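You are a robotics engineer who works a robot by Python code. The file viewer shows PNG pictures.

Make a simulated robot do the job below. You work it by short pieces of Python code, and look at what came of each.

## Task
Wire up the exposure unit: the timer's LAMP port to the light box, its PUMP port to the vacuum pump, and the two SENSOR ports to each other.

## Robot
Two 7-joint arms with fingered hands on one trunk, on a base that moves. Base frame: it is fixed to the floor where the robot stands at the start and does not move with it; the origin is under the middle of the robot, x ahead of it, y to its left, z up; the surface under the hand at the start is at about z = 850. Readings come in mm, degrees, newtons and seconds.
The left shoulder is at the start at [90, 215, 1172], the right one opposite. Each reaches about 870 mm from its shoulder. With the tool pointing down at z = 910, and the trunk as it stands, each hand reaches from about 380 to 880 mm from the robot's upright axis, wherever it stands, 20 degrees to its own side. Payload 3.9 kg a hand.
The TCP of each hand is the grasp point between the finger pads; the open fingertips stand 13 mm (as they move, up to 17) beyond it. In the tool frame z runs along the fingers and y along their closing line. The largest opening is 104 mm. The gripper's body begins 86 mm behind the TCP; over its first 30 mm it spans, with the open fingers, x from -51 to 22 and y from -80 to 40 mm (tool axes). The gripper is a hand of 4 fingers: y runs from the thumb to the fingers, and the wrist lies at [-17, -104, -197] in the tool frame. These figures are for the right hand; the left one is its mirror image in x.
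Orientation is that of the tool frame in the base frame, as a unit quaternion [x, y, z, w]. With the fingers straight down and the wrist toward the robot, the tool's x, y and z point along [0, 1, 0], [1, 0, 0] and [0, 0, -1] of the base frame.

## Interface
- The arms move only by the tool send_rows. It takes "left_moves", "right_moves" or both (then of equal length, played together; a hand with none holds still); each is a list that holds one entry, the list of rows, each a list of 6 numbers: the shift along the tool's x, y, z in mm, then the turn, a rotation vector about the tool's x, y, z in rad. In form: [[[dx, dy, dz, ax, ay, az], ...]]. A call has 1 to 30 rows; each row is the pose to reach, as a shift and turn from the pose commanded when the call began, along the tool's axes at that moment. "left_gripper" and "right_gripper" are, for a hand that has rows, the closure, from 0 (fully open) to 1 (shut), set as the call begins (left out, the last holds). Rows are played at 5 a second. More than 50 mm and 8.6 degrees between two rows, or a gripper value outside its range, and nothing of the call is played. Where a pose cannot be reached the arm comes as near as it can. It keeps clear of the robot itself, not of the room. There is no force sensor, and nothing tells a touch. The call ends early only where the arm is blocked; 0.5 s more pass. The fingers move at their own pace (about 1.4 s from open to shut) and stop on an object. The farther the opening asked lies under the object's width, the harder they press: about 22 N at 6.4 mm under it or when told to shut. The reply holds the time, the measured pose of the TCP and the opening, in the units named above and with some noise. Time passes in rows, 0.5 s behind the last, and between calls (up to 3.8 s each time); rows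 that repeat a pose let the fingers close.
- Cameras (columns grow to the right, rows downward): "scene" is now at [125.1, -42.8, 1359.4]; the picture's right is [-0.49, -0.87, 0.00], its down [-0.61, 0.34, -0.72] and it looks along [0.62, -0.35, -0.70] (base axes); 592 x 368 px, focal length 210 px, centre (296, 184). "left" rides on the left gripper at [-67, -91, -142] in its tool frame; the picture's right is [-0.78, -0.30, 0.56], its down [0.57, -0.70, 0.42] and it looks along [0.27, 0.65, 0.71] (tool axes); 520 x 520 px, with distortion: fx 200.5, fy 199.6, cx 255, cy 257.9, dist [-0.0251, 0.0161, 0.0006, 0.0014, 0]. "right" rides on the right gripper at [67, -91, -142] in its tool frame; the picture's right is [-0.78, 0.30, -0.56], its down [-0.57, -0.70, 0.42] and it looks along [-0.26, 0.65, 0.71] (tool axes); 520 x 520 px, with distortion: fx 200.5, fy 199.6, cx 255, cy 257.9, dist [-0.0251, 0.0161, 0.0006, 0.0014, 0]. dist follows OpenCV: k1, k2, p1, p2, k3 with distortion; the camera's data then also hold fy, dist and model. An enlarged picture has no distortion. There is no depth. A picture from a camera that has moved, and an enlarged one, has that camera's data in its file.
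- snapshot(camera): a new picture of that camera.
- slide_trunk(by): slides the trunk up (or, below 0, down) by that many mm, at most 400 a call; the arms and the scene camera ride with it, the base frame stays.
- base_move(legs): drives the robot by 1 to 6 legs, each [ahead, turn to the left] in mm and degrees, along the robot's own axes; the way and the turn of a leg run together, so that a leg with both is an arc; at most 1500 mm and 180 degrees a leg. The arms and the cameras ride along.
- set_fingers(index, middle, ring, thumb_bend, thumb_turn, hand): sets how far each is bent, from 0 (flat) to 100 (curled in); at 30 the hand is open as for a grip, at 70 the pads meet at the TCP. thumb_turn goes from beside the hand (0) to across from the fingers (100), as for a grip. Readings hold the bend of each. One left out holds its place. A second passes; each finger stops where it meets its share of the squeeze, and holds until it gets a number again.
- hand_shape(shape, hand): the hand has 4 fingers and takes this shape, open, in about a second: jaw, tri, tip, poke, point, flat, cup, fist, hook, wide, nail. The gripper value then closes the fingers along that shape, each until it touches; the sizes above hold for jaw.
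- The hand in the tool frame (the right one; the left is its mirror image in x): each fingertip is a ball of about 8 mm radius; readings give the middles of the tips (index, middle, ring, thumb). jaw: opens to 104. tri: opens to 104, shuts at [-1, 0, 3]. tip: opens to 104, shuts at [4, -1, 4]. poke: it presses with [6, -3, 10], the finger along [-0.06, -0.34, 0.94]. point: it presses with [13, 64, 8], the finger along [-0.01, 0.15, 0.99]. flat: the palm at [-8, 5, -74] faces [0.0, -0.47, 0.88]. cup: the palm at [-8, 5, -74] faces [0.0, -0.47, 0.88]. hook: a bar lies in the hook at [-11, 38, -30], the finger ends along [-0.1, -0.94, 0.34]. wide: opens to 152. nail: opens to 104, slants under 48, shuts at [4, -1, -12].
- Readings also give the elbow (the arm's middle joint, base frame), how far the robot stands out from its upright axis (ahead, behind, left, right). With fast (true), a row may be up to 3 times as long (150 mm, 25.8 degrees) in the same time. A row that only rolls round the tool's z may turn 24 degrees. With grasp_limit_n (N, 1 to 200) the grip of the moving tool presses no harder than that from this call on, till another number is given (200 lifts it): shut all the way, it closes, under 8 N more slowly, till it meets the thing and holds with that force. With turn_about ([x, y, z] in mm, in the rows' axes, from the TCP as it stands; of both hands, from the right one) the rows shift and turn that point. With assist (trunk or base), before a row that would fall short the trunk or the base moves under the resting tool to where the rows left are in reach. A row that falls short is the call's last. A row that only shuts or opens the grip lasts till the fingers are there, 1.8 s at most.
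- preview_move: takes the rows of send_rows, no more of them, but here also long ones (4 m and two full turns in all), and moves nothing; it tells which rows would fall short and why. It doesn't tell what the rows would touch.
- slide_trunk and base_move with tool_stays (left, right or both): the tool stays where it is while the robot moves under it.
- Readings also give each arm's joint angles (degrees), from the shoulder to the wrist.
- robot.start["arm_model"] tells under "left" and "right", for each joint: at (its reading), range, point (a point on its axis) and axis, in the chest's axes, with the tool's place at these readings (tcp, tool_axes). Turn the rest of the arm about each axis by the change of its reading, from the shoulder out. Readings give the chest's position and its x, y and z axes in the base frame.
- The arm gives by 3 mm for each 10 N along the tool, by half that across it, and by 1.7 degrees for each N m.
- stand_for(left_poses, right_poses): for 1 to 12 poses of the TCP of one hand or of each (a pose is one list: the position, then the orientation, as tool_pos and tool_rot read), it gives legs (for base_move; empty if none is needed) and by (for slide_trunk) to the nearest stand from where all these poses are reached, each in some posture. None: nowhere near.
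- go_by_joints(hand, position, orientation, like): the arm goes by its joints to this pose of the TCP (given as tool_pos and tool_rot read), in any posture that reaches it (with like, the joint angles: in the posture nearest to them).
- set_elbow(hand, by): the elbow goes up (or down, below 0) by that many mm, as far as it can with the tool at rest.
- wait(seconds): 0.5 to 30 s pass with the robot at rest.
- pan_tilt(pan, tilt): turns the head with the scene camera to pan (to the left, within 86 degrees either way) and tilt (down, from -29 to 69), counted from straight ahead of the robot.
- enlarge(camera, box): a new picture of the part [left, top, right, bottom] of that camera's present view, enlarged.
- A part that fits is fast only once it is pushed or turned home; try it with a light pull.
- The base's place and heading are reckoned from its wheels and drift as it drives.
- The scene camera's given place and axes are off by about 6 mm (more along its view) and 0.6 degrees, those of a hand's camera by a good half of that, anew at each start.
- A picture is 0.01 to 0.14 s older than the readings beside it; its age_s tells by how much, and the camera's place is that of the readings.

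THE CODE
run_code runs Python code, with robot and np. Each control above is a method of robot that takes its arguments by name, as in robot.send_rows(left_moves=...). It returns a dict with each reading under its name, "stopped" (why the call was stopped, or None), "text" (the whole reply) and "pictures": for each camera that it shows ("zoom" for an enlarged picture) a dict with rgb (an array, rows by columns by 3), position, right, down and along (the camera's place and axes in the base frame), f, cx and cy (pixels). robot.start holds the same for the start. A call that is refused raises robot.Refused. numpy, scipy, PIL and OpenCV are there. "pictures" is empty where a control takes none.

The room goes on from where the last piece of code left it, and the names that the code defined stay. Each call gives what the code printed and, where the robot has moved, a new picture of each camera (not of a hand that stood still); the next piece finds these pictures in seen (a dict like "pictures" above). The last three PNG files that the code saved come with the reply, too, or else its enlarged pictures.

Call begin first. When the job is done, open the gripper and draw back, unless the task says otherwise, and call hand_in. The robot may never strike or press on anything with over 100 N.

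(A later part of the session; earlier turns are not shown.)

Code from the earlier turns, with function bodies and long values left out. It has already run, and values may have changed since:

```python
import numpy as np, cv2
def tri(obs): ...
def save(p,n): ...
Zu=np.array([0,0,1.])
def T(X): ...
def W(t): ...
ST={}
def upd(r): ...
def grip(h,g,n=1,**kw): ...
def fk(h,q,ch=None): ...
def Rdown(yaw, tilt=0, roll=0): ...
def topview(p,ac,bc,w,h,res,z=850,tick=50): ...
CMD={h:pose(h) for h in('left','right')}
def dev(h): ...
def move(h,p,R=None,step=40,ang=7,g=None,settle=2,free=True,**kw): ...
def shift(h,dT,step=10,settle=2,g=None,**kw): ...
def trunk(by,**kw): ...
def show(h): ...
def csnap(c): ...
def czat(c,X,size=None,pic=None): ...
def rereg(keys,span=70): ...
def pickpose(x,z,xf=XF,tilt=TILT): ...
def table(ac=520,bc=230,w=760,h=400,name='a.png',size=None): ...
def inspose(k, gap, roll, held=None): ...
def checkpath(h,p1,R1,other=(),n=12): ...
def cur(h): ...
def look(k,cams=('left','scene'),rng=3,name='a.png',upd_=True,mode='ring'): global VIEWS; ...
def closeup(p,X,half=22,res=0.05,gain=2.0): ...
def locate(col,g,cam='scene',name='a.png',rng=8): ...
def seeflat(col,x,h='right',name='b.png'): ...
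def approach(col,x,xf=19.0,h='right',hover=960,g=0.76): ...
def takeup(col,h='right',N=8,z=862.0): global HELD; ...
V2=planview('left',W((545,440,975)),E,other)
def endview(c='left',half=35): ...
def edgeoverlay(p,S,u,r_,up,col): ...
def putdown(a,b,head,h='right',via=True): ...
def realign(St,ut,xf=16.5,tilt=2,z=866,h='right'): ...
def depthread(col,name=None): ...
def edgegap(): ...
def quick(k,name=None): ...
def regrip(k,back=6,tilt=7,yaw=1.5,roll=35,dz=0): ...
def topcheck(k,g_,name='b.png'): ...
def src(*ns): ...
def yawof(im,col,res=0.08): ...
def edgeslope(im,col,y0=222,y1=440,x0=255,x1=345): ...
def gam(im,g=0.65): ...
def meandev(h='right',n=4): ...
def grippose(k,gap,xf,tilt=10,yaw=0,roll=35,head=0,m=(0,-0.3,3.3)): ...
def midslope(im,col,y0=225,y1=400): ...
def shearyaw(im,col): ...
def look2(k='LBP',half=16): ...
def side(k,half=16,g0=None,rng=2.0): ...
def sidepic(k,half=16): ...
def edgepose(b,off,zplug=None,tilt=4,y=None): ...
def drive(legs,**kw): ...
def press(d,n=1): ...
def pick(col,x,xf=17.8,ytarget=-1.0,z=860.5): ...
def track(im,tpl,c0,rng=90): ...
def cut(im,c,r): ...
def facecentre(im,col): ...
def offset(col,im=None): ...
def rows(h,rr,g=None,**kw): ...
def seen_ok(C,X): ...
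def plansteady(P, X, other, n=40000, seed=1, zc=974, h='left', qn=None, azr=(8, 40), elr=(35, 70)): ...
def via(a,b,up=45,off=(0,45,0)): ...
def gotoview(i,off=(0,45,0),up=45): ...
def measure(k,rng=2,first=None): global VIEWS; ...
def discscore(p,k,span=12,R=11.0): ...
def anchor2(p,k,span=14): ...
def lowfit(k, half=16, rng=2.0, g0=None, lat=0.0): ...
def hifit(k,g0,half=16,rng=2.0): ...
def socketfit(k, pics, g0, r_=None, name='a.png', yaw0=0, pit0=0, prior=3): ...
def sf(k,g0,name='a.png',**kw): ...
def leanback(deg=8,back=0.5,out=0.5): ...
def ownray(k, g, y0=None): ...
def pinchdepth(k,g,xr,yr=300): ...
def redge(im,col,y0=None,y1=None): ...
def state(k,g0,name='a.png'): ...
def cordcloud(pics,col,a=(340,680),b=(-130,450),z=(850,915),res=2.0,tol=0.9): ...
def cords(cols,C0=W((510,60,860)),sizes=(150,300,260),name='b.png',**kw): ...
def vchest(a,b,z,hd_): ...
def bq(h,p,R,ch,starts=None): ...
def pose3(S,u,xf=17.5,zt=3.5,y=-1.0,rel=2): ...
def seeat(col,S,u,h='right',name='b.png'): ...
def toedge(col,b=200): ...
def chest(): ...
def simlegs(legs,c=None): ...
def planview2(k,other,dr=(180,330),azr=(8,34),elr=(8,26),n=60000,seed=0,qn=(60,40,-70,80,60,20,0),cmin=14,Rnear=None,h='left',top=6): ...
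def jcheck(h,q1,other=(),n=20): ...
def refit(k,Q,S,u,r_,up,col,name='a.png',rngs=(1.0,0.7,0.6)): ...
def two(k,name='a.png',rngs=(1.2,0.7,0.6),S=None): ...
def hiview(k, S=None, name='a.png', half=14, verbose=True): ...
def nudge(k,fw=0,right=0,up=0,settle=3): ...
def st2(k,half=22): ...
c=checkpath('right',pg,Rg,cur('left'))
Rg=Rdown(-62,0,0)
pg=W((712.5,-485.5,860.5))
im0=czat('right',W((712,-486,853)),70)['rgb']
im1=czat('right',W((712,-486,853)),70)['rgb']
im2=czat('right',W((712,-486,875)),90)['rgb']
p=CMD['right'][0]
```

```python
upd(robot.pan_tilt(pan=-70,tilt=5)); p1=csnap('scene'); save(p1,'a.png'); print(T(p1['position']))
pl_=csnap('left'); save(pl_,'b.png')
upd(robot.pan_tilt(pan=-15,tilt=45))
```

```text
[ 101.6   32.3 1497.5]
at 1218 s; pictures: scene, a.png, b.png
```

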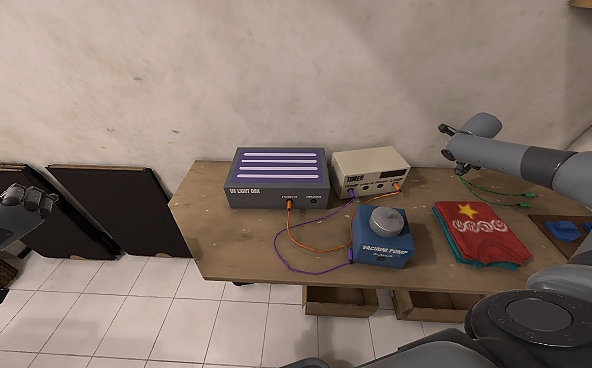

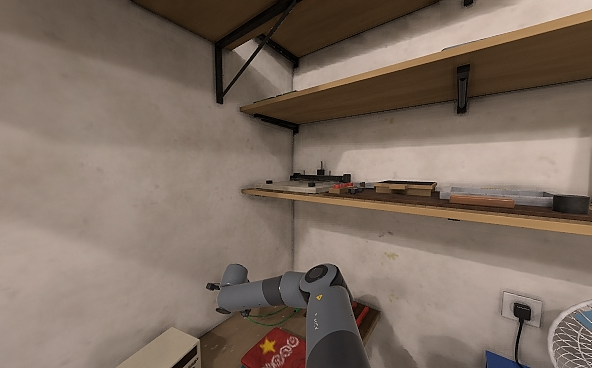

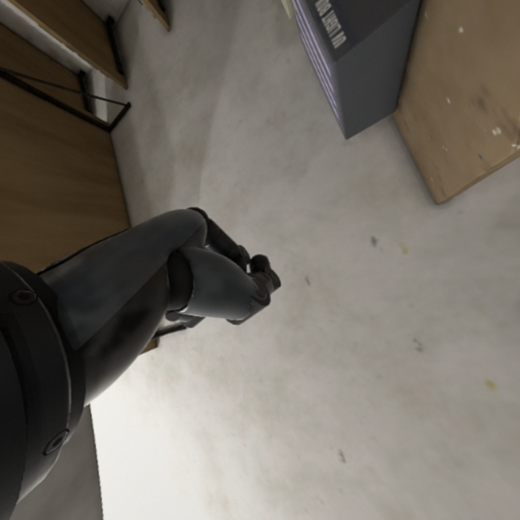

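```python
def onplane(p,u,v,a):
    d=np.array(p['along'])+np.array(p['right'])*(u-p['cx'])/p['f']+np.array(p['down'])*(v-p['cy'])/p['f']; o=T(p['position']); d=T(d); return o+d*(a-o[0])/d[0]
for uv in [(241,190),(240,108),(219,103),(217,45),(131,0),(293,200)]: print(uv,onplane(p1,*uv,830))
path=[((715,-380,1050),(-55,0,-10)),((715,-335,1170),(-50,0,-25)),((715,-330,1270),(-45,0,-35)),((700,-320,1390),(-40,0,-45)),((690,-100,1390),(-10,0,-45)),((640,150,1390),(20,0,-45)),((520,390,1390),(50,0,-45)),((520,400,1240),(55,0,-30)),((490,250,1020),(70,0,-10)),((460,90,900),(80,0,0))]
for z in (1221,1320):
    ch=vchest(2,91,z,17.7); q=np.array(ST['right_joint angles'])
    for pp,r_ in path:
        e,m_,q=bq('right',W(pp),Rdown(*r_),ch,starts=[q,[30,40,-20,90,20,-50,40]]); print(z,pp,round(e),round(m_),q.round(),T(fk('right',q,ch)[2][3]).round())
```

```text
(241, 190) [ 830.  -526.9 1398. ]
(240, 108) [ 830.  -531.7 1739.4]
(219, 103) [ 830.  -435.1 1737.2]
(217, 45) [ 830.  -434.4 1945.5]
(131, 0) [ 830.  -176.7 1950.3]
(293, 200) [ 830.  -882.5 1309.2]
1221 (715, -380, 1050) 0 46 [ 44. 101. -61.  95.  52. -69.  96.] [ 282. -347. 1282.]
1221 (715, -335, 1170) 0 37 [ 52. 107. -59. 107.  41. -78.  97.] [ 265. -348. 1310.]
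1221 (715, -330, 1270) 0 36 [ 29. 111. -28. 107.  38. -77.  90.] [ 247. -349. 1326.]
1221 (700, -320, 1390) 0 32 [ 49. 115. -36. 108.  36. -75.  81.] [ 229. -347. 1345.]
1221 (690, -100, 1390) 0 24 [ 47.  61.  -3. 117.  15. -91.  45.] [ 383. -258. 1171.]
1221 (640, 150, 1390) 0 25 [ 62.  34. -16. 117.  13. -90.  38.] [ 432. -112. 1153.]
1221 (520, 390, 1390) 0 36 [ 81.  29. -40. 108.  28. -70.  53.] [ 441.  -47. 1228.]
1221 (520, 400, 1240) 0 34 [ 72.  31. -48. 110.  35. -67.  51.] [ 439.  -69. 1185.]
1221 (490, 250, 1020) 0 17 [ 33.  38. -37. 127.  46. -72.  16.] [ 356. -183. 1042.]
1221 (460, 90, 900) 0 11 [  4.  48. -22. 133.  58. -72. -15.] [ 243. -284. 1022.]
1320 (715, -380, 1050) 0 51 [ 33.  93. -59.  90.  43. -64. 104.] [ 296. -345. 1335.]
1320 (715, -335, 1170) 0 38 [ 30. 101. -48. 106.  31. -75. 106.] [ 275. -352. 1371.]
1320 (715, -330, 1270) 0 34 [ 11. 109. -24. 110.  29. -74. 104.] [ 249. -353. 1410.]
1320 (700, -320, 1390) 0 31 [ 26.  49.  16. 107. -14. -84.  40.] [ 334. -260. 1174.]
1320 (690, -100, 1390) 0 21 [ 33.  34.   5. 123.  -7. -86.  30.] [ 360. -182. 1145.]
1320 (640, 150, 1390) 0 21 [ 44.  21. -15. 123.  -2. -83.  31.] [ 381.  -91. 1150.]
1320 (520, 390, 1390) 0 30 [ 63.  23. -41. 114.  13. -68.  50.] [ 421.  -48. 1229.]
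1320 (520, 400, 1240) 0 33 [ 58.  27. -51. 111.  20. -62.  49.] [ 414.  -78. 1204.]
1320 (490, 250, 1020) 0 23 [ 24.  36. -43. 121.  38. -60.  10.] [ 318. -194. 1110.]
1320 (460, 90, 900) 0 22 [  2.  48. -32. 122.  52. -58. -21.] [ 230. -283. 1114.]
at 1218 s; pictures: none, as the robot has not moved
```

```python
for pp,r_ in path[:3]:
    ok=move('right',W(pp),Rdown(*r_),step=12,ang=3,settle=0)
    if not ok: break
upd(robot.wait(seconds=3)); show('right'); print(ST['right_fingertips'])
p=CMD['right'][0]; save(czat('right',p,110),'a.png'); save(czat('scene',W((715,-330,1020)),210),'b.png')
```

```text
right T [ 716.3 -331.3 1272.2] x [0.707, 0.707, -0.0] z [0.408, -0.408, -0.817] w 0.0 q [51.9, 110.8, -49.8, 108.0, 36.9, -77.5, 89.2] elb [ 250.1 -349.6 1322.6]
[[7.3, 1.2, 2.7], [-10.8, 0.1, 3.8], [-30.4, -4.4, -64.2], [-0.8, -2.0, 1.7]]
at 1231 s; pictures: scene, right, a.png, b.png
```

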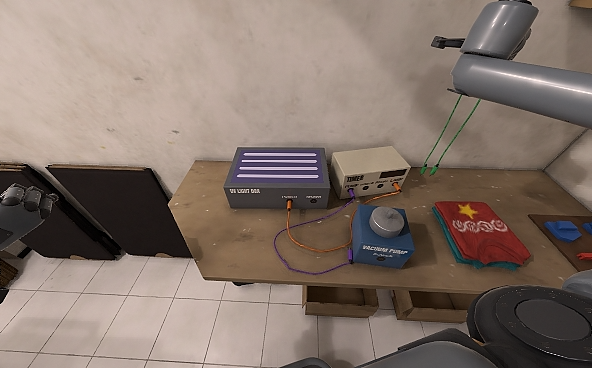

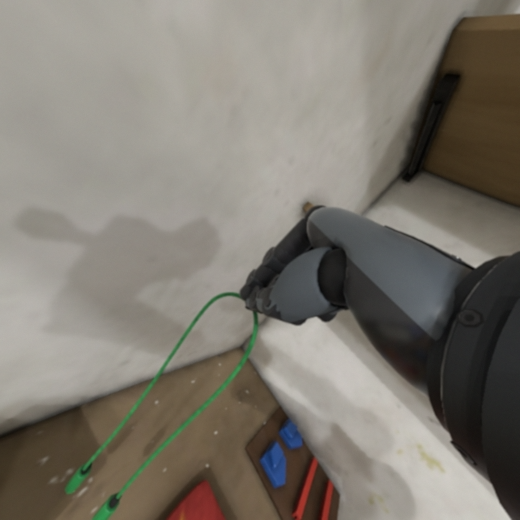

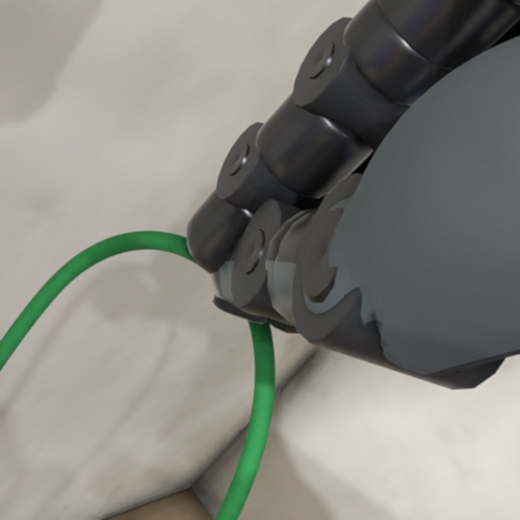

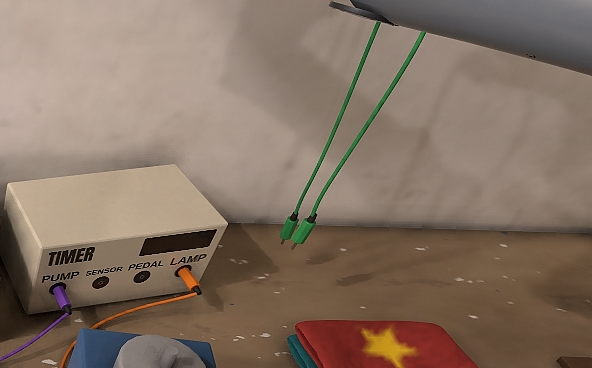

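```python
path2=[((700,-320,1395),(-40,0,-45)),((690,-100,1395),(-10,0,-45)),((640,150,1395),(20,0,-45)),((530,380,1395),(50,0,-45))]
for pp,r_ in path2:
    c=checkpath('right',W(pp),Rdown(*r_),cur('left')); print(c)
    if c[1]<40 or c[3]>1: break
    ok=move('right',W(pp),Rdown(*r_),step=16,ang=3,settle=0)
    if not ok: break
upd(robot.wait(seconds=2)); show('right'); print(ST['right_fingertips']); upd(robot.pan_tilt(pan=5,tilt=50))
```

```text
[ 89. 790.  33.   0.]
[108. 652.  23.   0.]
[121. 500.  20.   0.]
[171. 345.  24.   0.]
dev right [-3.9 -0.4 -1.6] [ 0.  -0.   0.2]
right T [ 526.1  379.8 1393.3] x [-0.767, 0.642, -0.0] z [0.453, 0.541, -0.708] w 0.0 q [92.2, 45.5, -54.1, 110.0, 37.2, -59.9, 65.7] elb [ 435.6 -105.3 1297.4]
[[7.3, 1.2, 2.7], [-11.5, -2.4, 4.0], [-30.4, -4.4, -64.2], [-0.8, -2.0, 1.7]]
at 1256 s; pictures: scene, right
```

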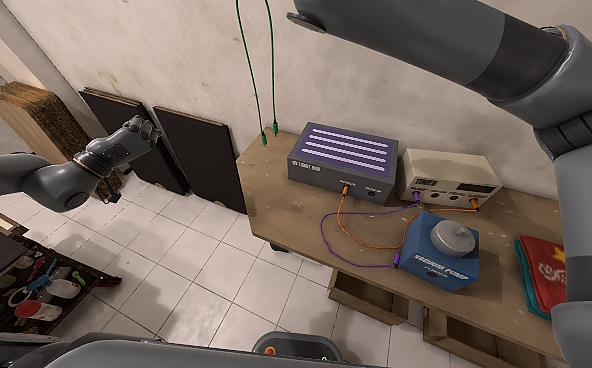

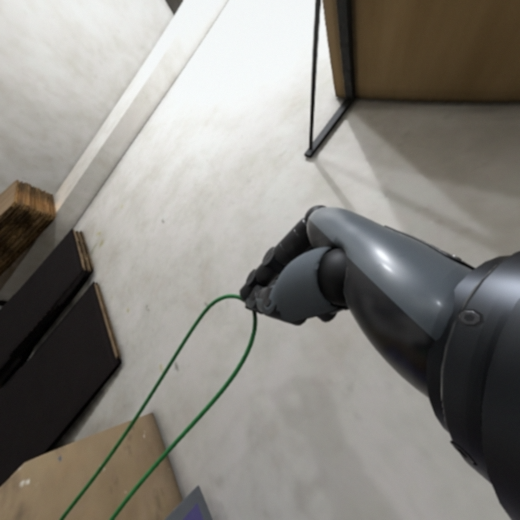

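```python
move('right',W((515,365,1265)),Rdown(60,0,-30),step=16,ang=3,settle=2)
ps=czat('scene',W((530,390,920)),110); pr_=csnap('right'); save(ps,'a.png'); print(ST['right_fingertips'])
pz=czat('right',W((530,390,920)),140); 
if pz is not None: save(pz,'b.png')
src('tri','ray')
```

```text
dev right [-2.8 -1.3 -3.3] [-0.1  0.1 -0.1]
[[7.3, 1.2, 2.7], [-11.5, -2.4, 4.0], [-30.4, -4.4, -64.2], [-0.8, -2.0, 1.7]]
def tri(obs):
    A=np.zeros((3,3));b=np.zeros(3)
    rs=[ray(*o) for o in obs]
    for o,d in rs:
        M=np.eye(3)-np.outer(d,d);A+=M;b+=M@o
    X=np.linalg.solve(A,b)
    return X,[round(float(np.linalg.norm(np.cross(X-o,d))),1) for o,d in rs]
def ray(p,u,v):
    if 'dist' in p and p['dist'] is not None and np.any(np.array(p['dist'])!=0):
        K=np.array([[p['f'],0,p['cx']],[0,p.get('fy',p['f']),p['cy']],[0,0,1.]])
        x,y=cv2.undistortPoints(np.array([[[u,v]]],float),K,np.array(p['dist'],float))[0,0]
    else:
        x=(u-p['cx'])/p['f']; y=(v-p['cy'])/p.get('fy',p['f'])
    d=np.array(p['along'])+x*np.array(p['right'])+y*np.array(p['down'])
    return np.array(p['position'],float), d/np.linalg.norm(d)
at 1265 s; pictures: scene, right, a.png, b.png
```

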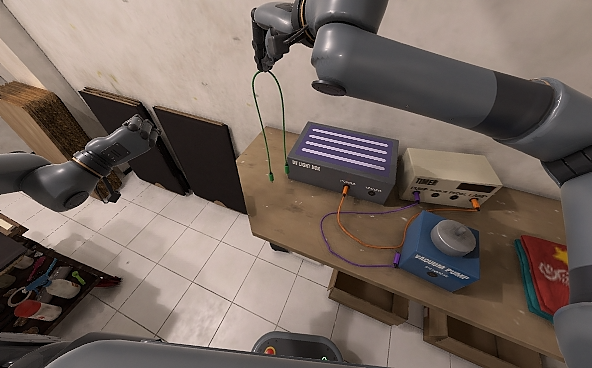

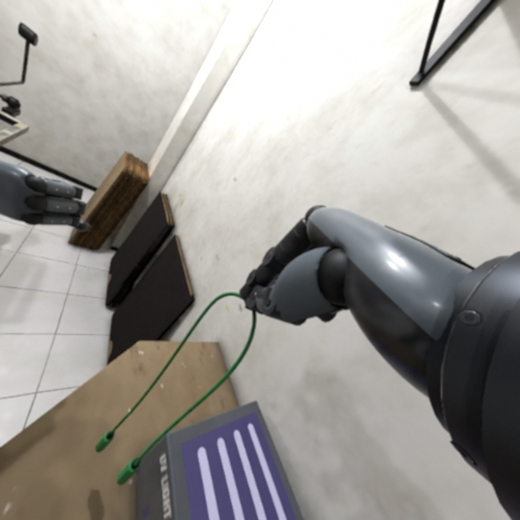

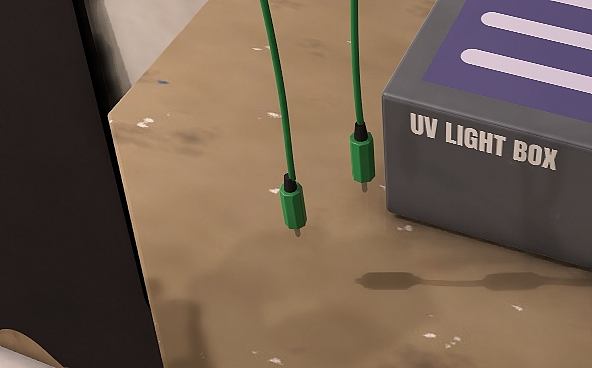

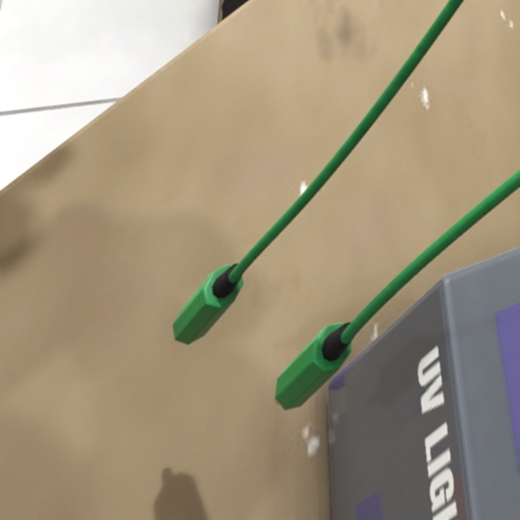

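```python
for a,b in [((289,177),(235,272)),((361,124),(347,334))]:
    X_,r=tri([(ps,*a),(pz,*b)]); print(T(X_),r)
```

```text
[512.  383.1 946.6] [0.8, 0.8]
[535.2 344.9 983.5] [0.9, 0.9]
at 1265 s; pictures: none, as the robot has not moved
```

```python
path3=[((505,370,1250),(85,0,-25)),((502,352,1220),(88,0,-25)),((495,300,1185),(88,0,-22)),((482,200,1120),(88,0,-18)),((466,100,1020),(88,0,-10))]
for i,(pp,r_) in enumerate(path3):
    c=checkpath('right',W(pp),Rdown(*r_),cur('left')); print(c)
    if c[1]<40 or c[3]>1 or c[0]<10: break
    ok=move('right',W(pp),Rdown(*r_),step=10,ang=2.5,settle=6 if i==0 else 0)
    if not ok: break
show('right'); print(ST['right_fingertips']); table(480,220,560,300)
```

```text
[171. 260.  28.   0.]
[162. 260.  34.   0.]
[161. 264.  25.   0.]
[170. 299.  13.   0.]
[103. 380.   5.   0.]
right T [ 465.5   99.1 1018.5] x [-0.999, 0.035, -0.001] z [0.007, 0.173, -0.985] w 0.0 q [44.7, 94.7, -46.2, 138.6, 109.5, -36.6, -22.7] elb [ 303.8 -337.2 1261.2]
[[7.3, 1.2, 2.7], [-12.0, -2.5, 2.9], [-30.4, -4.4, -64.2], [-0.8, -2.0, 1.7]]
at 1285 s; pictures: scene, right, a.png
```

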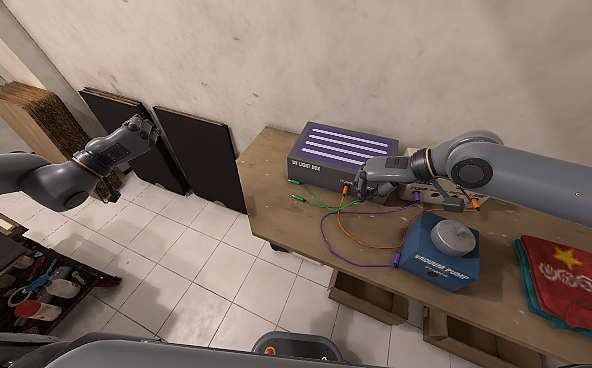

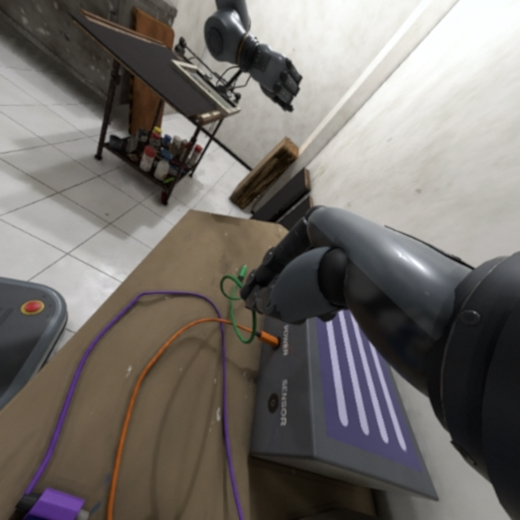

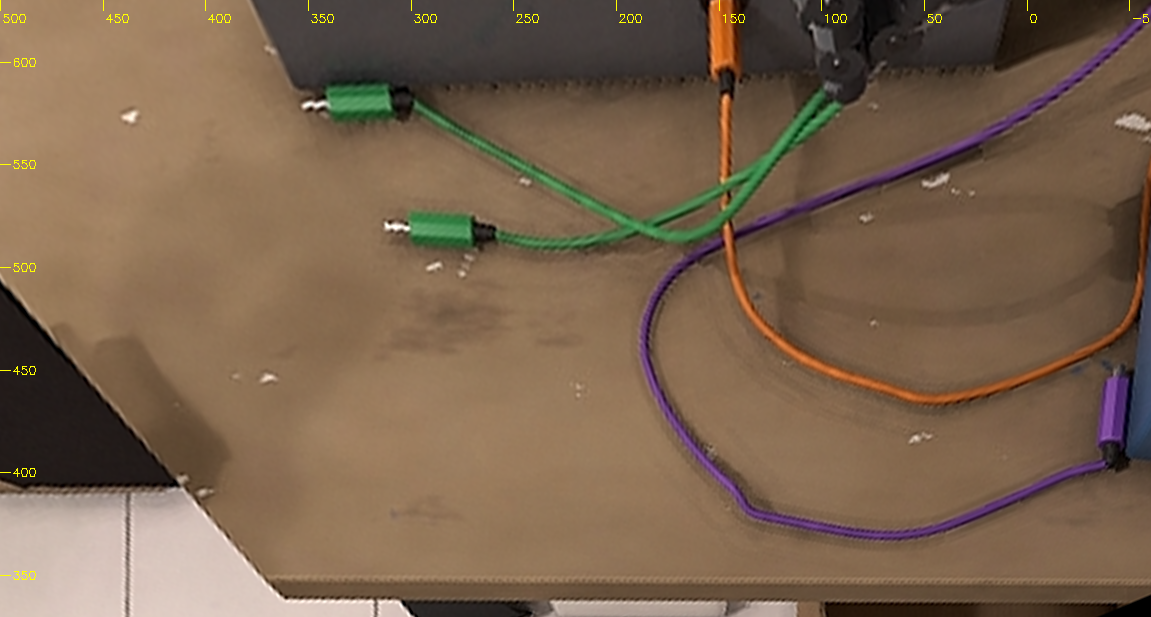

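```python
trunk(80,tool_stays='right'); drive([[0,-18]],tool_stays='right'); show('right'); show('left')
for pp,r_ in [((440,60,970),(80,0,-5)),((410,30,930),(75,0,0))]:
    c=checkpath('right',W(pp),Rdown(*r_),cur('left')); print(c)
    if c[1]<40 or c[3]>1 or c[0]<5: break
    ok=move('right',W(pp),Rdown(*r_),step=10,ang=2.5,settle=1)
    if not ok: break
show('right'); upd(robot.pan_tilt(pan=15,tilt=50)); table(470,200,560,300)
```

```text
chest [   4.    91.1 1296.1]
[39.5, 83.1, -22.9] [   1.    90.8 1296.6]
right T [ 465.3  105.9 1020.7] x [-1.0, 0.026, -0.002] z [0.006, 0.171, -0.985] w 0.0 q [54.0, 58.2, -62.8, 121.2, 91.0, -44.0, -24.5] elb [ 287.6 -327.3 1233.1]
left T [ 557.3  511.4 1199.1] x [-0.052, 0.286, 0.957] z [0.985, 0.17, 0.002] w 96.1 q [5.9, 116.6, -41.7, 103.0, -104.3, -55.7, 133.4] elb [  89.4  579.8 1410.8]
[ 70. 342.  16.   0.]
[ 24. 398.  13.   0.]
right T [407.5  27.8 931.5] x [-0.966, 0.26, 0.0] z [0.0, 0.0, -1.0] w 0.0 q [39.5, 67.9, -70.1, 132.1, 58.7, -40.6, -0.9] elb [ 224.8 -372.9 1217.5]
at 1298 s; pictures: scene, right, left, a.png
```

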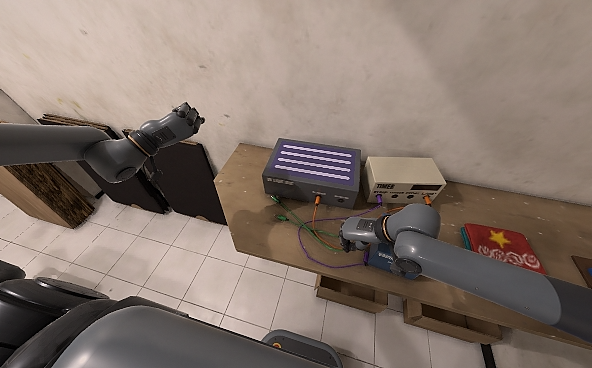

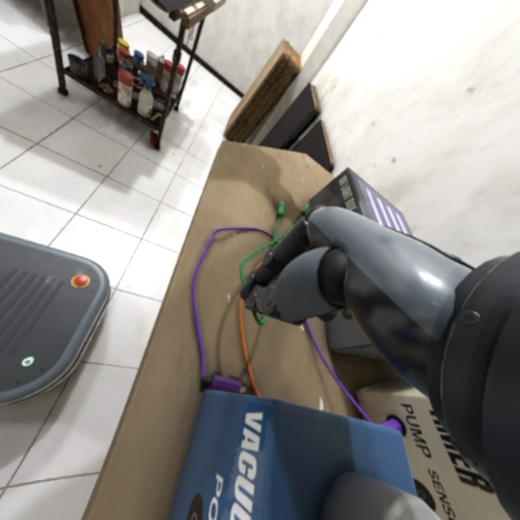

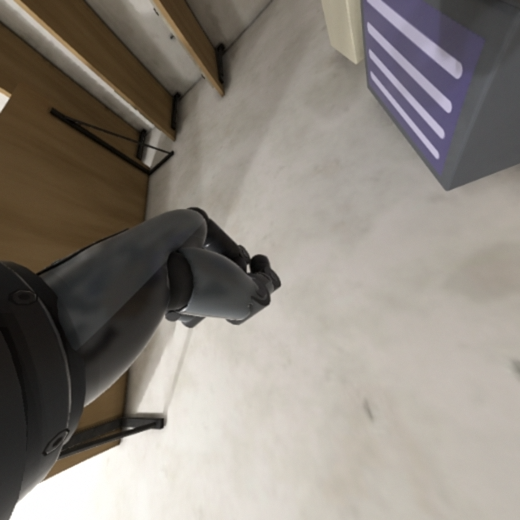

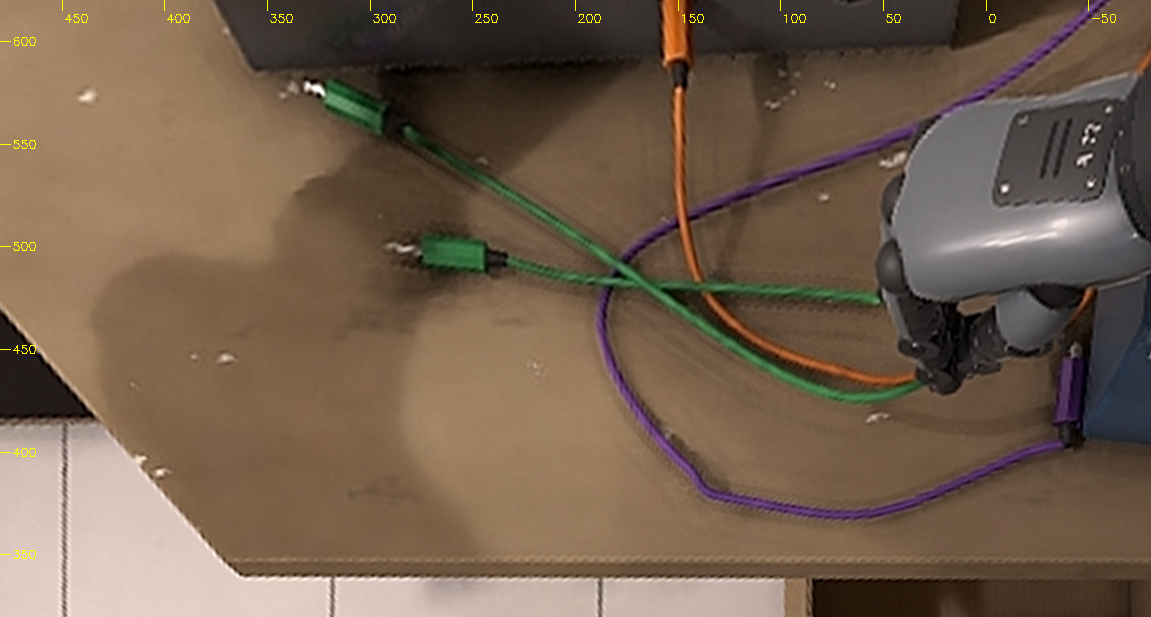

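```python
for pp,r_ in [((430,110,1040),(75,0,-10)),((445,230,1140),(72,0,-20)),((450,320,1210),(70,0,-25)),((445,350,1250),(70,0,-25))]:
    c=checkpath('right',W(pp),Rdown(*r_),cur('left')); print(c)
    if c[1]<30 or c[3]>1 or c[0]<5: break
    ok=move('right',W(pp),Rdown(*r_),step=12,ang=2.5,settle=0)
    if not ok: break
upd(robot.wait(seconds=4)); show('right'); print(ST['right_fingertips'])
ps=czat('scene',W((450,360,920)),110); pz=czat('right',W((450,360,920)),140); save(ps,'a.png'); save(pz,'b.png')
```

```text
[ 34. 331.   9.   0.]
[148. 197.  10.   0.]
[157. 112.  17.   0.]
[160.  96.  27.   0.]
right T [ 443.3  350.4 1251.3] x [-0.94, 0.34, -0.003] z [0.146, 0.397, -0.906] w 0.0 q [74.1, 22.7, -56.8, 113.0, 49.5, -54.5, 35.9] elb [ 373.9 -147.9 1249.3]
[[7.3, 1.2, 2.7], [-12.0, -2.5, 2.9], [-30.4, -4.4, -64.2], [-0.8, -2.0, 1.7]]
at 1315 s; pictures: scene, right, a.png, b.png
```

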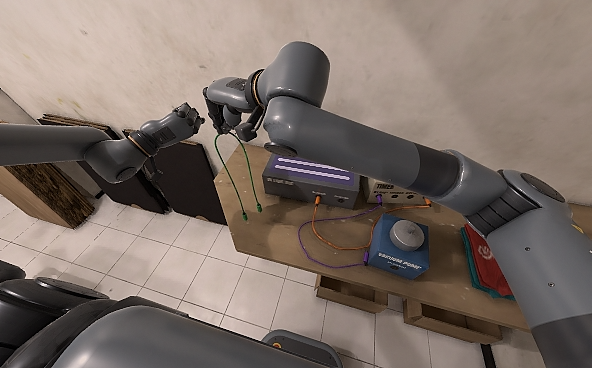

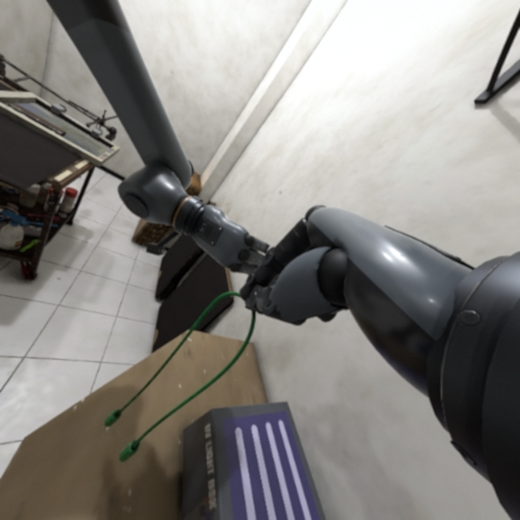

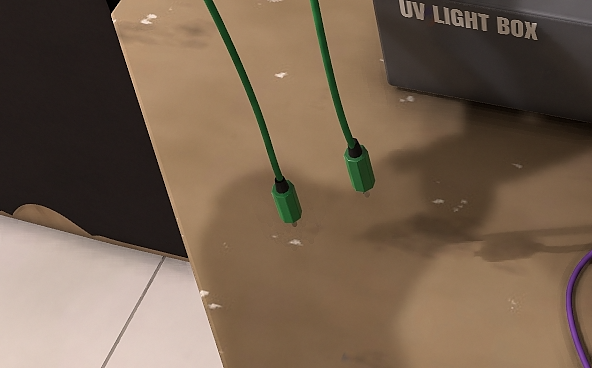

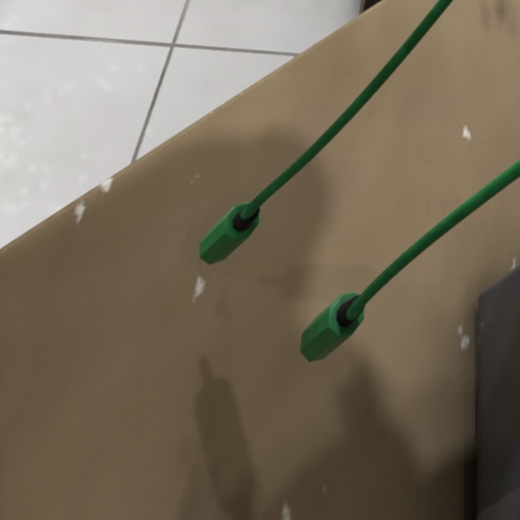

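```python
for a,b in [((279,180),(248,212)),((352,142),(355,310))]:
    X_,r=tri([(ps,*a),(pz,*b)]); print(T(X_),r)
for pp,r_ in [((445,345,1222),(72,0,-25)),((450,300,1205),(74,0,-25)),((452,270,1185),(76,0,-25))]:
    ok=move('right',W(pp),Rdown(*r_),step=8,ang=2.5,settle=0)
ps=czat('scene',W((450,320,900)),110); pz=czat('right',W((450,320,900)),140); save(ps,'a.png'); save(pz,'b.png')
```

```text
[438.8 367.2 938.4] [5.1, 5.1]
[500.  345.2 900.9] [0.3, 0.3]
at 1326 s; pictures: scene, right, a.png, b.png
```

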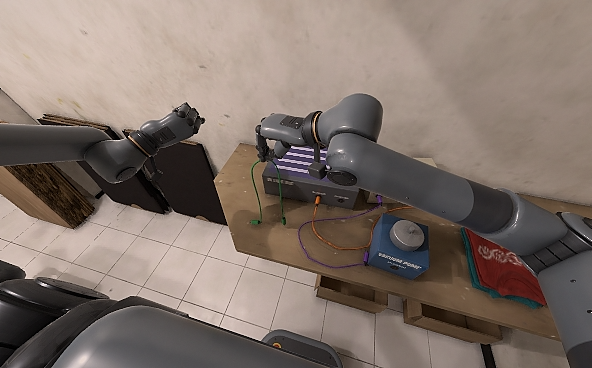

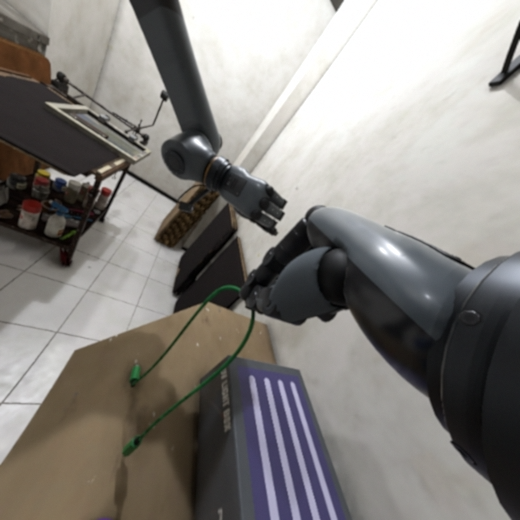

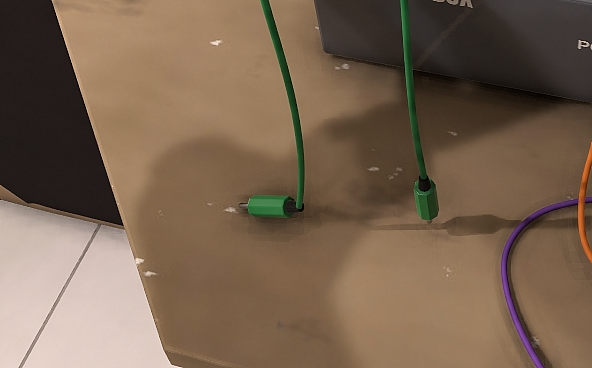

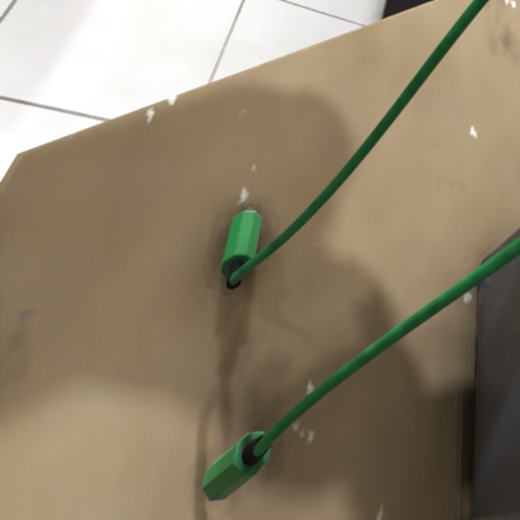

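```python
for pp,r_ in [((476,305,1186),(76,0,-25)),((472,295,1170),(76,0,-25)),((460,255,1140),(78,0,-22)),((450,190,1080),(80,0,-16)),((445,120,1000),(80,0,-10))]:
    c=checkpath('right',W(pp),Rdown(*r_),cur('left'))
    if c[1]<30 or c[3]>1 or c[0]<5: print(c); break
    ok=move('right',W(pp),Rdown(*r_),step=8,ang=2.5,settle=0)
    if not ok: break
show('right'); table(470,200,560,300)
```

```text
right T [444.2 119.8 999.6] x [-0.985, 0.172, -0.0] z [0.03, 0.174, -0.984] w 0.0 q [48.6, 57.1, -66.1, 126.6, 69.1, -39.8, -4.5] elb [ 276.4 -330.5 1211.2]
at 1344 s; pictures: scene, right, a.png
```

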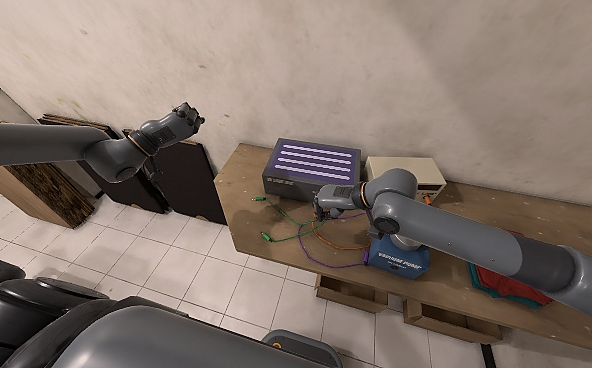

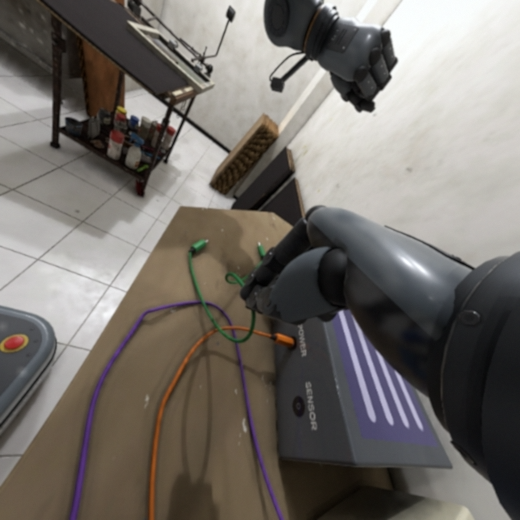

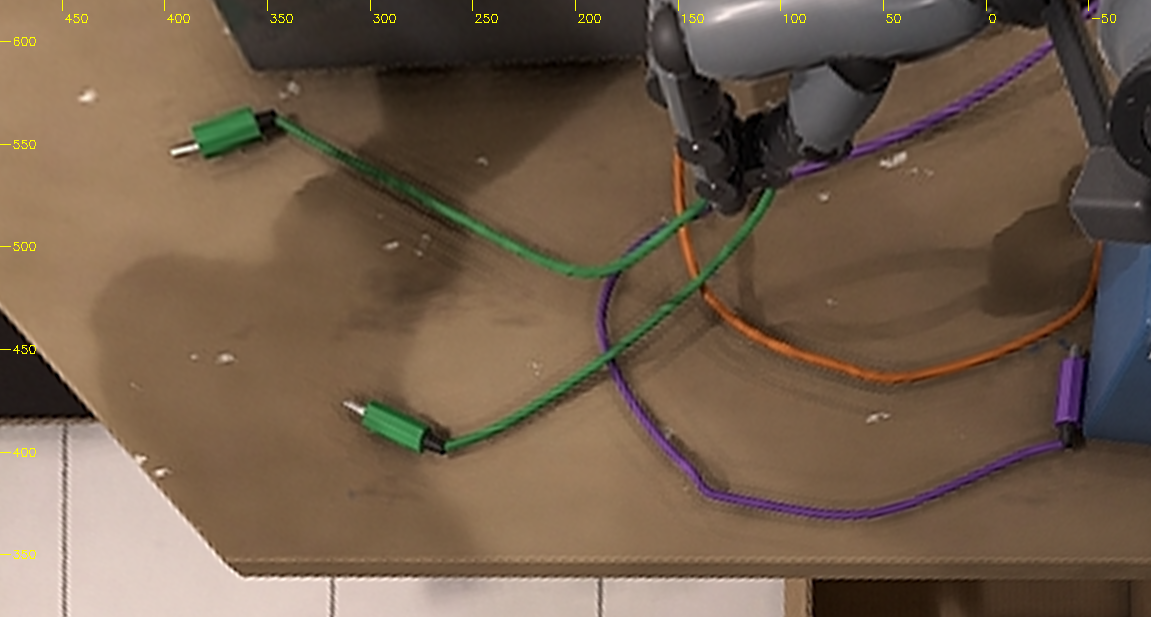

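```python
for pp,r_ in [((450,70,930),(80,0,-3)),((452,50,885),(80,0,0))]:
    c=checkpath('right',W(pp),Rdown(*r_),cur('left'))
    if c[1]<30 or c[3]>1 or c[0]<-12: print(c); break
    ok=move('right',W(pp),Rdown(*r_),step=8,ang=2.5,settle=1)
    if not ok: break
grip('right',0.7,n=5); shift('right',(0,0,40),step=8); shift('right',(10,0,90),step=20); show('right'); table(470,200,560,300)
```

```text
right T [ 461.7   50.4 1013.9] x [-0.984, 0.176, -0.002] z [0.002, 0.0, -1.0] w 30.7 q [54.3, 65.3, -65.1, 127.1, 80.8, -48.2, -9.9] elb [ 271.5 -349.  1254.8]
at 1354 s; pictures: scene, right, a.png
```

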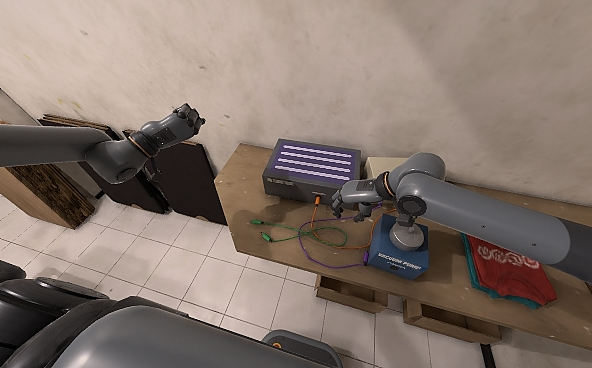

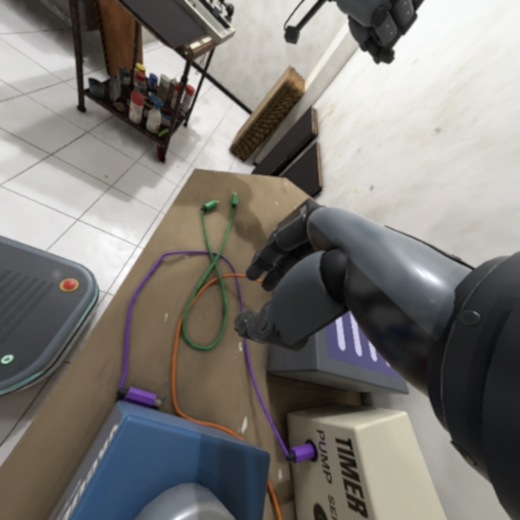

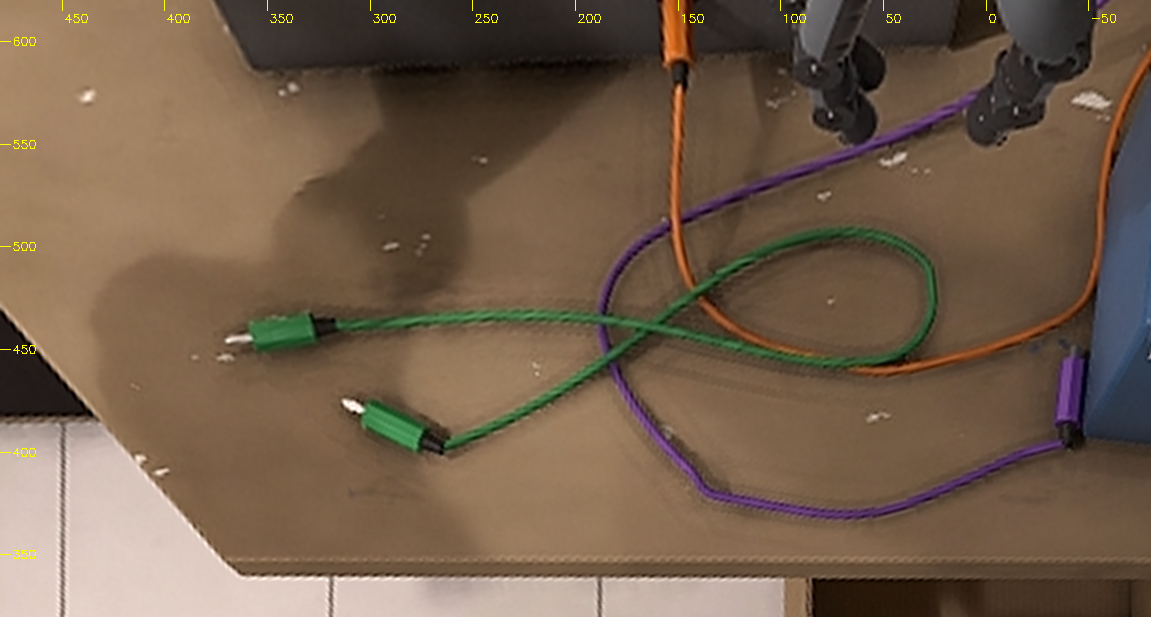

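```python
rereg(['s2','s4','s5','s6','s9','s10','s13','LBS','s1','s3'])
xg1=locate('green',(454,357,100),'scene',name='a.png'); xg2=locate('green',(419,302,63),'scene',name='b.png')
HELD=(np.array([17.3,-2,4.5]),np.array([1.,0,0]),0,'green')
PS={'pick1':('right',*pickpose(xg1,861,17.5,2)),'pick2':('right',*pickpose(xg2,861,17.5,2)),'edge200':('right',*edgepose(200,0,tilt=2)[:2]),'TIS':('right',*inspose('TIS',-13,35)),'LBS':('right',*inspose('LBS',-13,35)),'LBS14':('right',*inspose('LBS',14,35)),'V2':('left',V2[2][1],V2[2][2])}
for a,b,z,h_ in [(1,91,1296,0),(1,91,1220,0),(1,91,1220,-15),(1,91,1220,-25),(1,170,1220,-15),(1,254,1220,-15)]:
    ch=vchest(a,b,z,h_); print((a,b,z,h_),{k_:(lambda r:round(r[1]) if r[0]<1 else -round(r[0]))(bq(*v,ch)) for k_,v in PS.items()})
```

```text
s2 0.31 [ 2.2 -1.1  0. ]; s4 0.63 [ 8.4 -4.8  0. ]; s6 0.99 [-0.5  0.3  0. ]; s9 1.0 [ 0.3 -0.   0. ]; s10 0.39 [ 16.6 -13.5   0. ]; s13 0.57 [-0.2  0.5  0. ]; LBS 0.47 [15.6  6.4  0. ]; s1 0.78 [-0.   0.3  0. ]; s3 0.99 [-0.1  0.2  0. ]; 
rot -0.07 res [0.  0.1 0.1 0.1]
chest [   2.1   91.7 1299.2] heading 0.2
 fit n [169] med 0.40 
green at [453.9 354.4  99.3]
 fit n [170] med 0.16 
green at [417.4 299.3  63.8]
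(1, 91, 1296, 0) {'pick1': 19, 'pick2': 17, 'edge200': 38, 'TIS': 41, 'LBS': 22, 'LBS14': 19, 'V2': 65}
(1, 91, 1220, 0) {'pick1': 24, 'pick2': 21, 'edge200': 37, 'TIS': 32, 'LBS': 16, 'LBS14': 13, 'V2': 61}
(1, 91, 1220, -15) {'pick1': 6, 'pick2': 5, 'edge200': 27, 'TIS': 39, 'LBS': 24, 'LBS14': 19, 'V2': 52}
(1, 91, 1220, -25) {'pick1': -23, 'pick2': -22, 'edge200': 17, 'TIS': -9, 'LBS': 24, 'LBS14': 27, 'V2': 41}
(1, 170, 1220, -15) {'pick1': 22, 'pick2': 20, 'edge200': 39, 'TIS': 36, 'LBS': 29, 'LBS14': 25, 'V2': 46}
(1, 254, 1220, -15) {'pick1': 38, 'pick2': 23, 'edge200': 43, 'TIS': 32, 'LBS': 34, 'LBS14': 33, 'V2': 44}
at 1354 s; pictures: a.png, b.png
```

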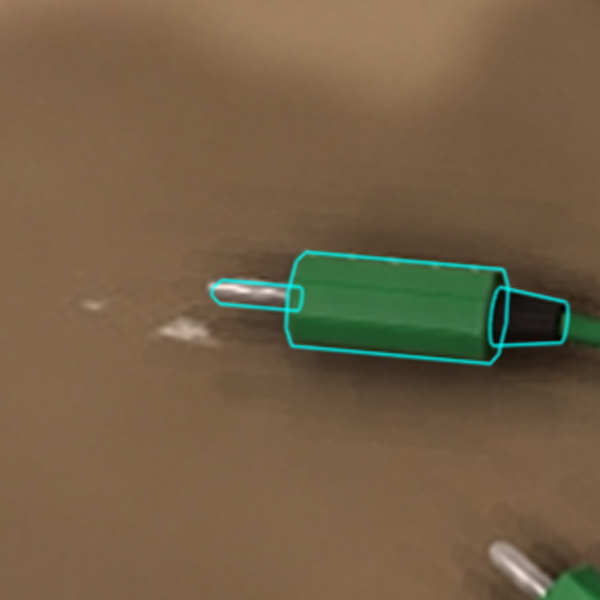

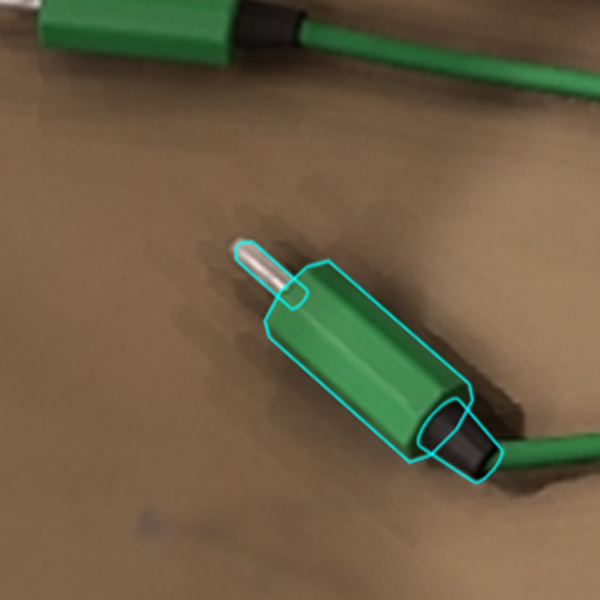

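```python
trunk(-40,tool_stays='both')
p,R=pickpose(xg1,960,17.5,2); c=checkpath('right',p,R,cur('left')); print(c)
if c[1]>25 and c[3]<1:
    move('right',p,R,step=25,ang=6,g=0.76,settle=1); p,R=pickpose(xg1,885,17.5,2); move('right',p,R,step=15,settle=2)
    St,ut=seeflat('green',xg1,name=None); xg1=realign(St,ut,xf=17.5,z=872); show('right'); seeflat('green',xg1)
```

```text
chest [   3.7   90.7 1255.9]
[ 76. 119.  15.   0.]
 fit n [136] med 0.12 
in tool [15.1  1.6 30.7] [0.999, 0.03, 0.038] xf 16.3
plug [455.  354.   97.7]
right T [456.3 335.4 870.7] x [-0.133, 0.99, 0.037] z [-0.004, 0.037, -0.999] w 25.0 q [63.5, -1.5, -89.3, 79.9, 23.4, -78.2, 99.0] elb [ 328.1  -49.8 1120.8]
 fit n [136] med 0.13 
in tool [18.2 -0.1 19.3] [0.999, -0.002, 0.036] xf 18.8
at 1363 s; pictures: scene, right, b.png
```

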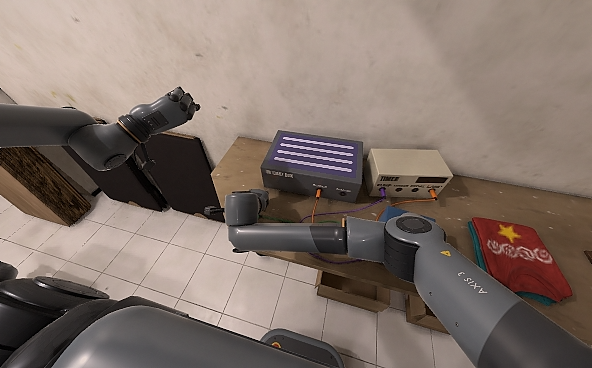

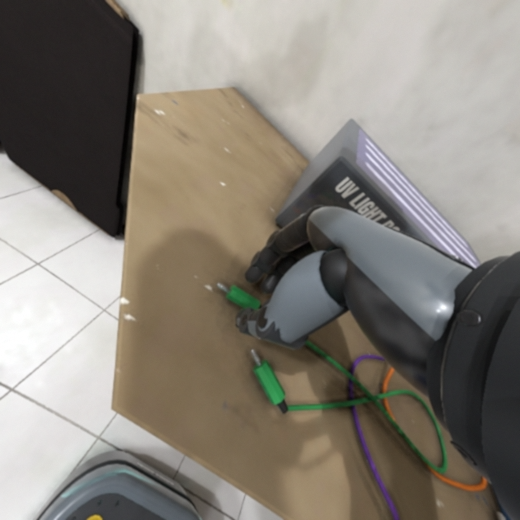

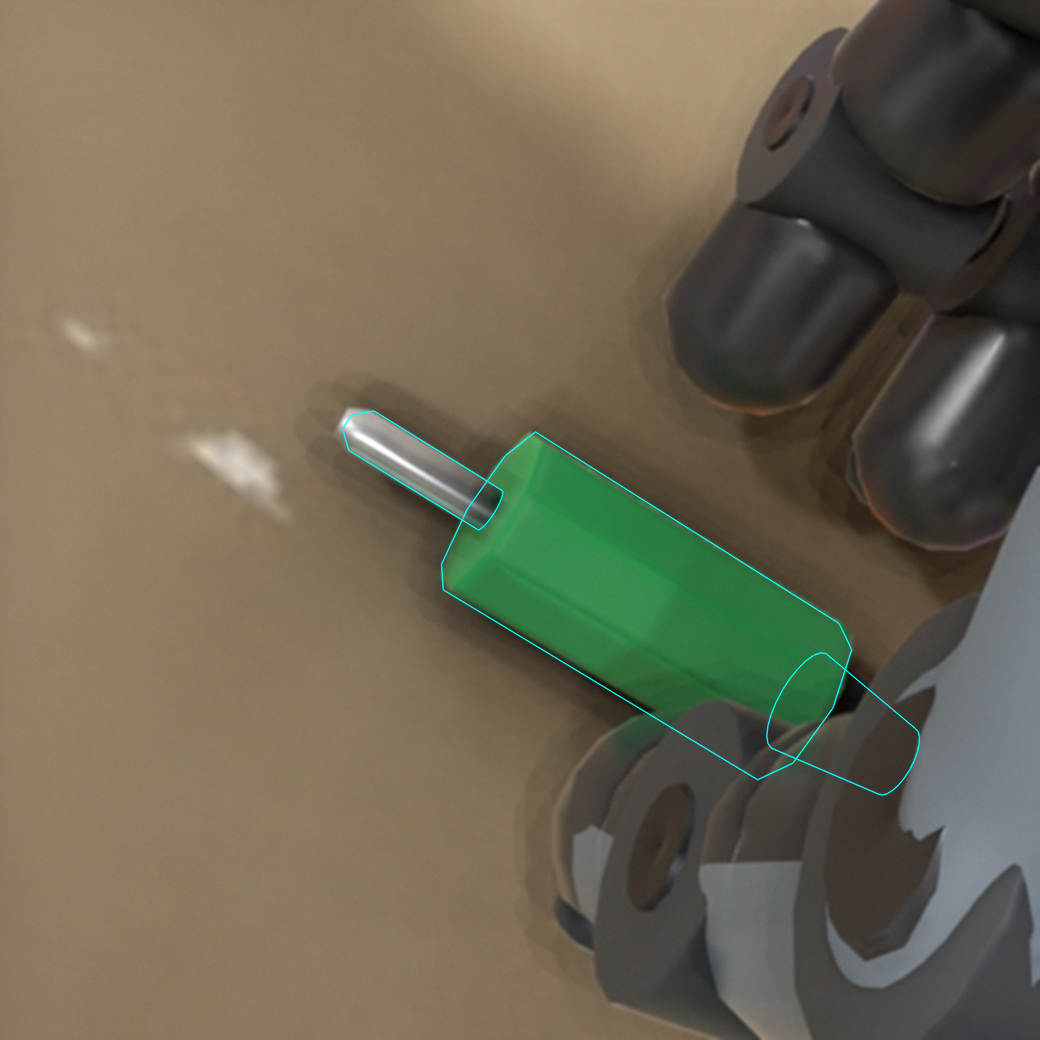

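```python
pick('green',xg1)
```

```text
fit n [136] med 0.13 
in tool [18.1 -0.1 19.3] [0.999, -0.002, 0.036] xf 18.8
plug [454.7 355.3  97.8]
 fit n [133] med 0.09 
in tool [17.1 -0.9 12.6] [0.999, -0.026, 0.039] xf 17.6
residual [-0.2  0.6  0. ]
[-0.4 -0.5  3.1]
[[7.9, 11.6, 3.4], [-11.0, 11.0, 3.9], [-30.1, -7.2, -61.6], [0.6, -15.0, 1.9]] 9.9
[[7.9, 11.6, 3.4], [-11.0, 11.0, 3.9], [-29.7, -4.4, -61.6], [0.6, -15.0, 1.9]] 10.0
 fit n [98] med 0.03 
plug in tool [17.2 -1.9  9.5] [0.996, 0.007, 0.086] xf 18.0 roll 11
 fit n [95] med 0.02 
plug in tool [17.3 -2.   9.3] [0.997, 0.005, 0.083] xf 18.0 roll 12
  mid [-0.6 -2.1  7.8] z if y=-1.8: 8.2 tips [[7.9, 11.6, 3.4], [-11.0, 11.0, 3.9], [0.6, -15.0, 1.9]] 10.0 dev [ 0.7 -0.4  1. ]
at 1369 s; pictures: scene, right, b.png
```

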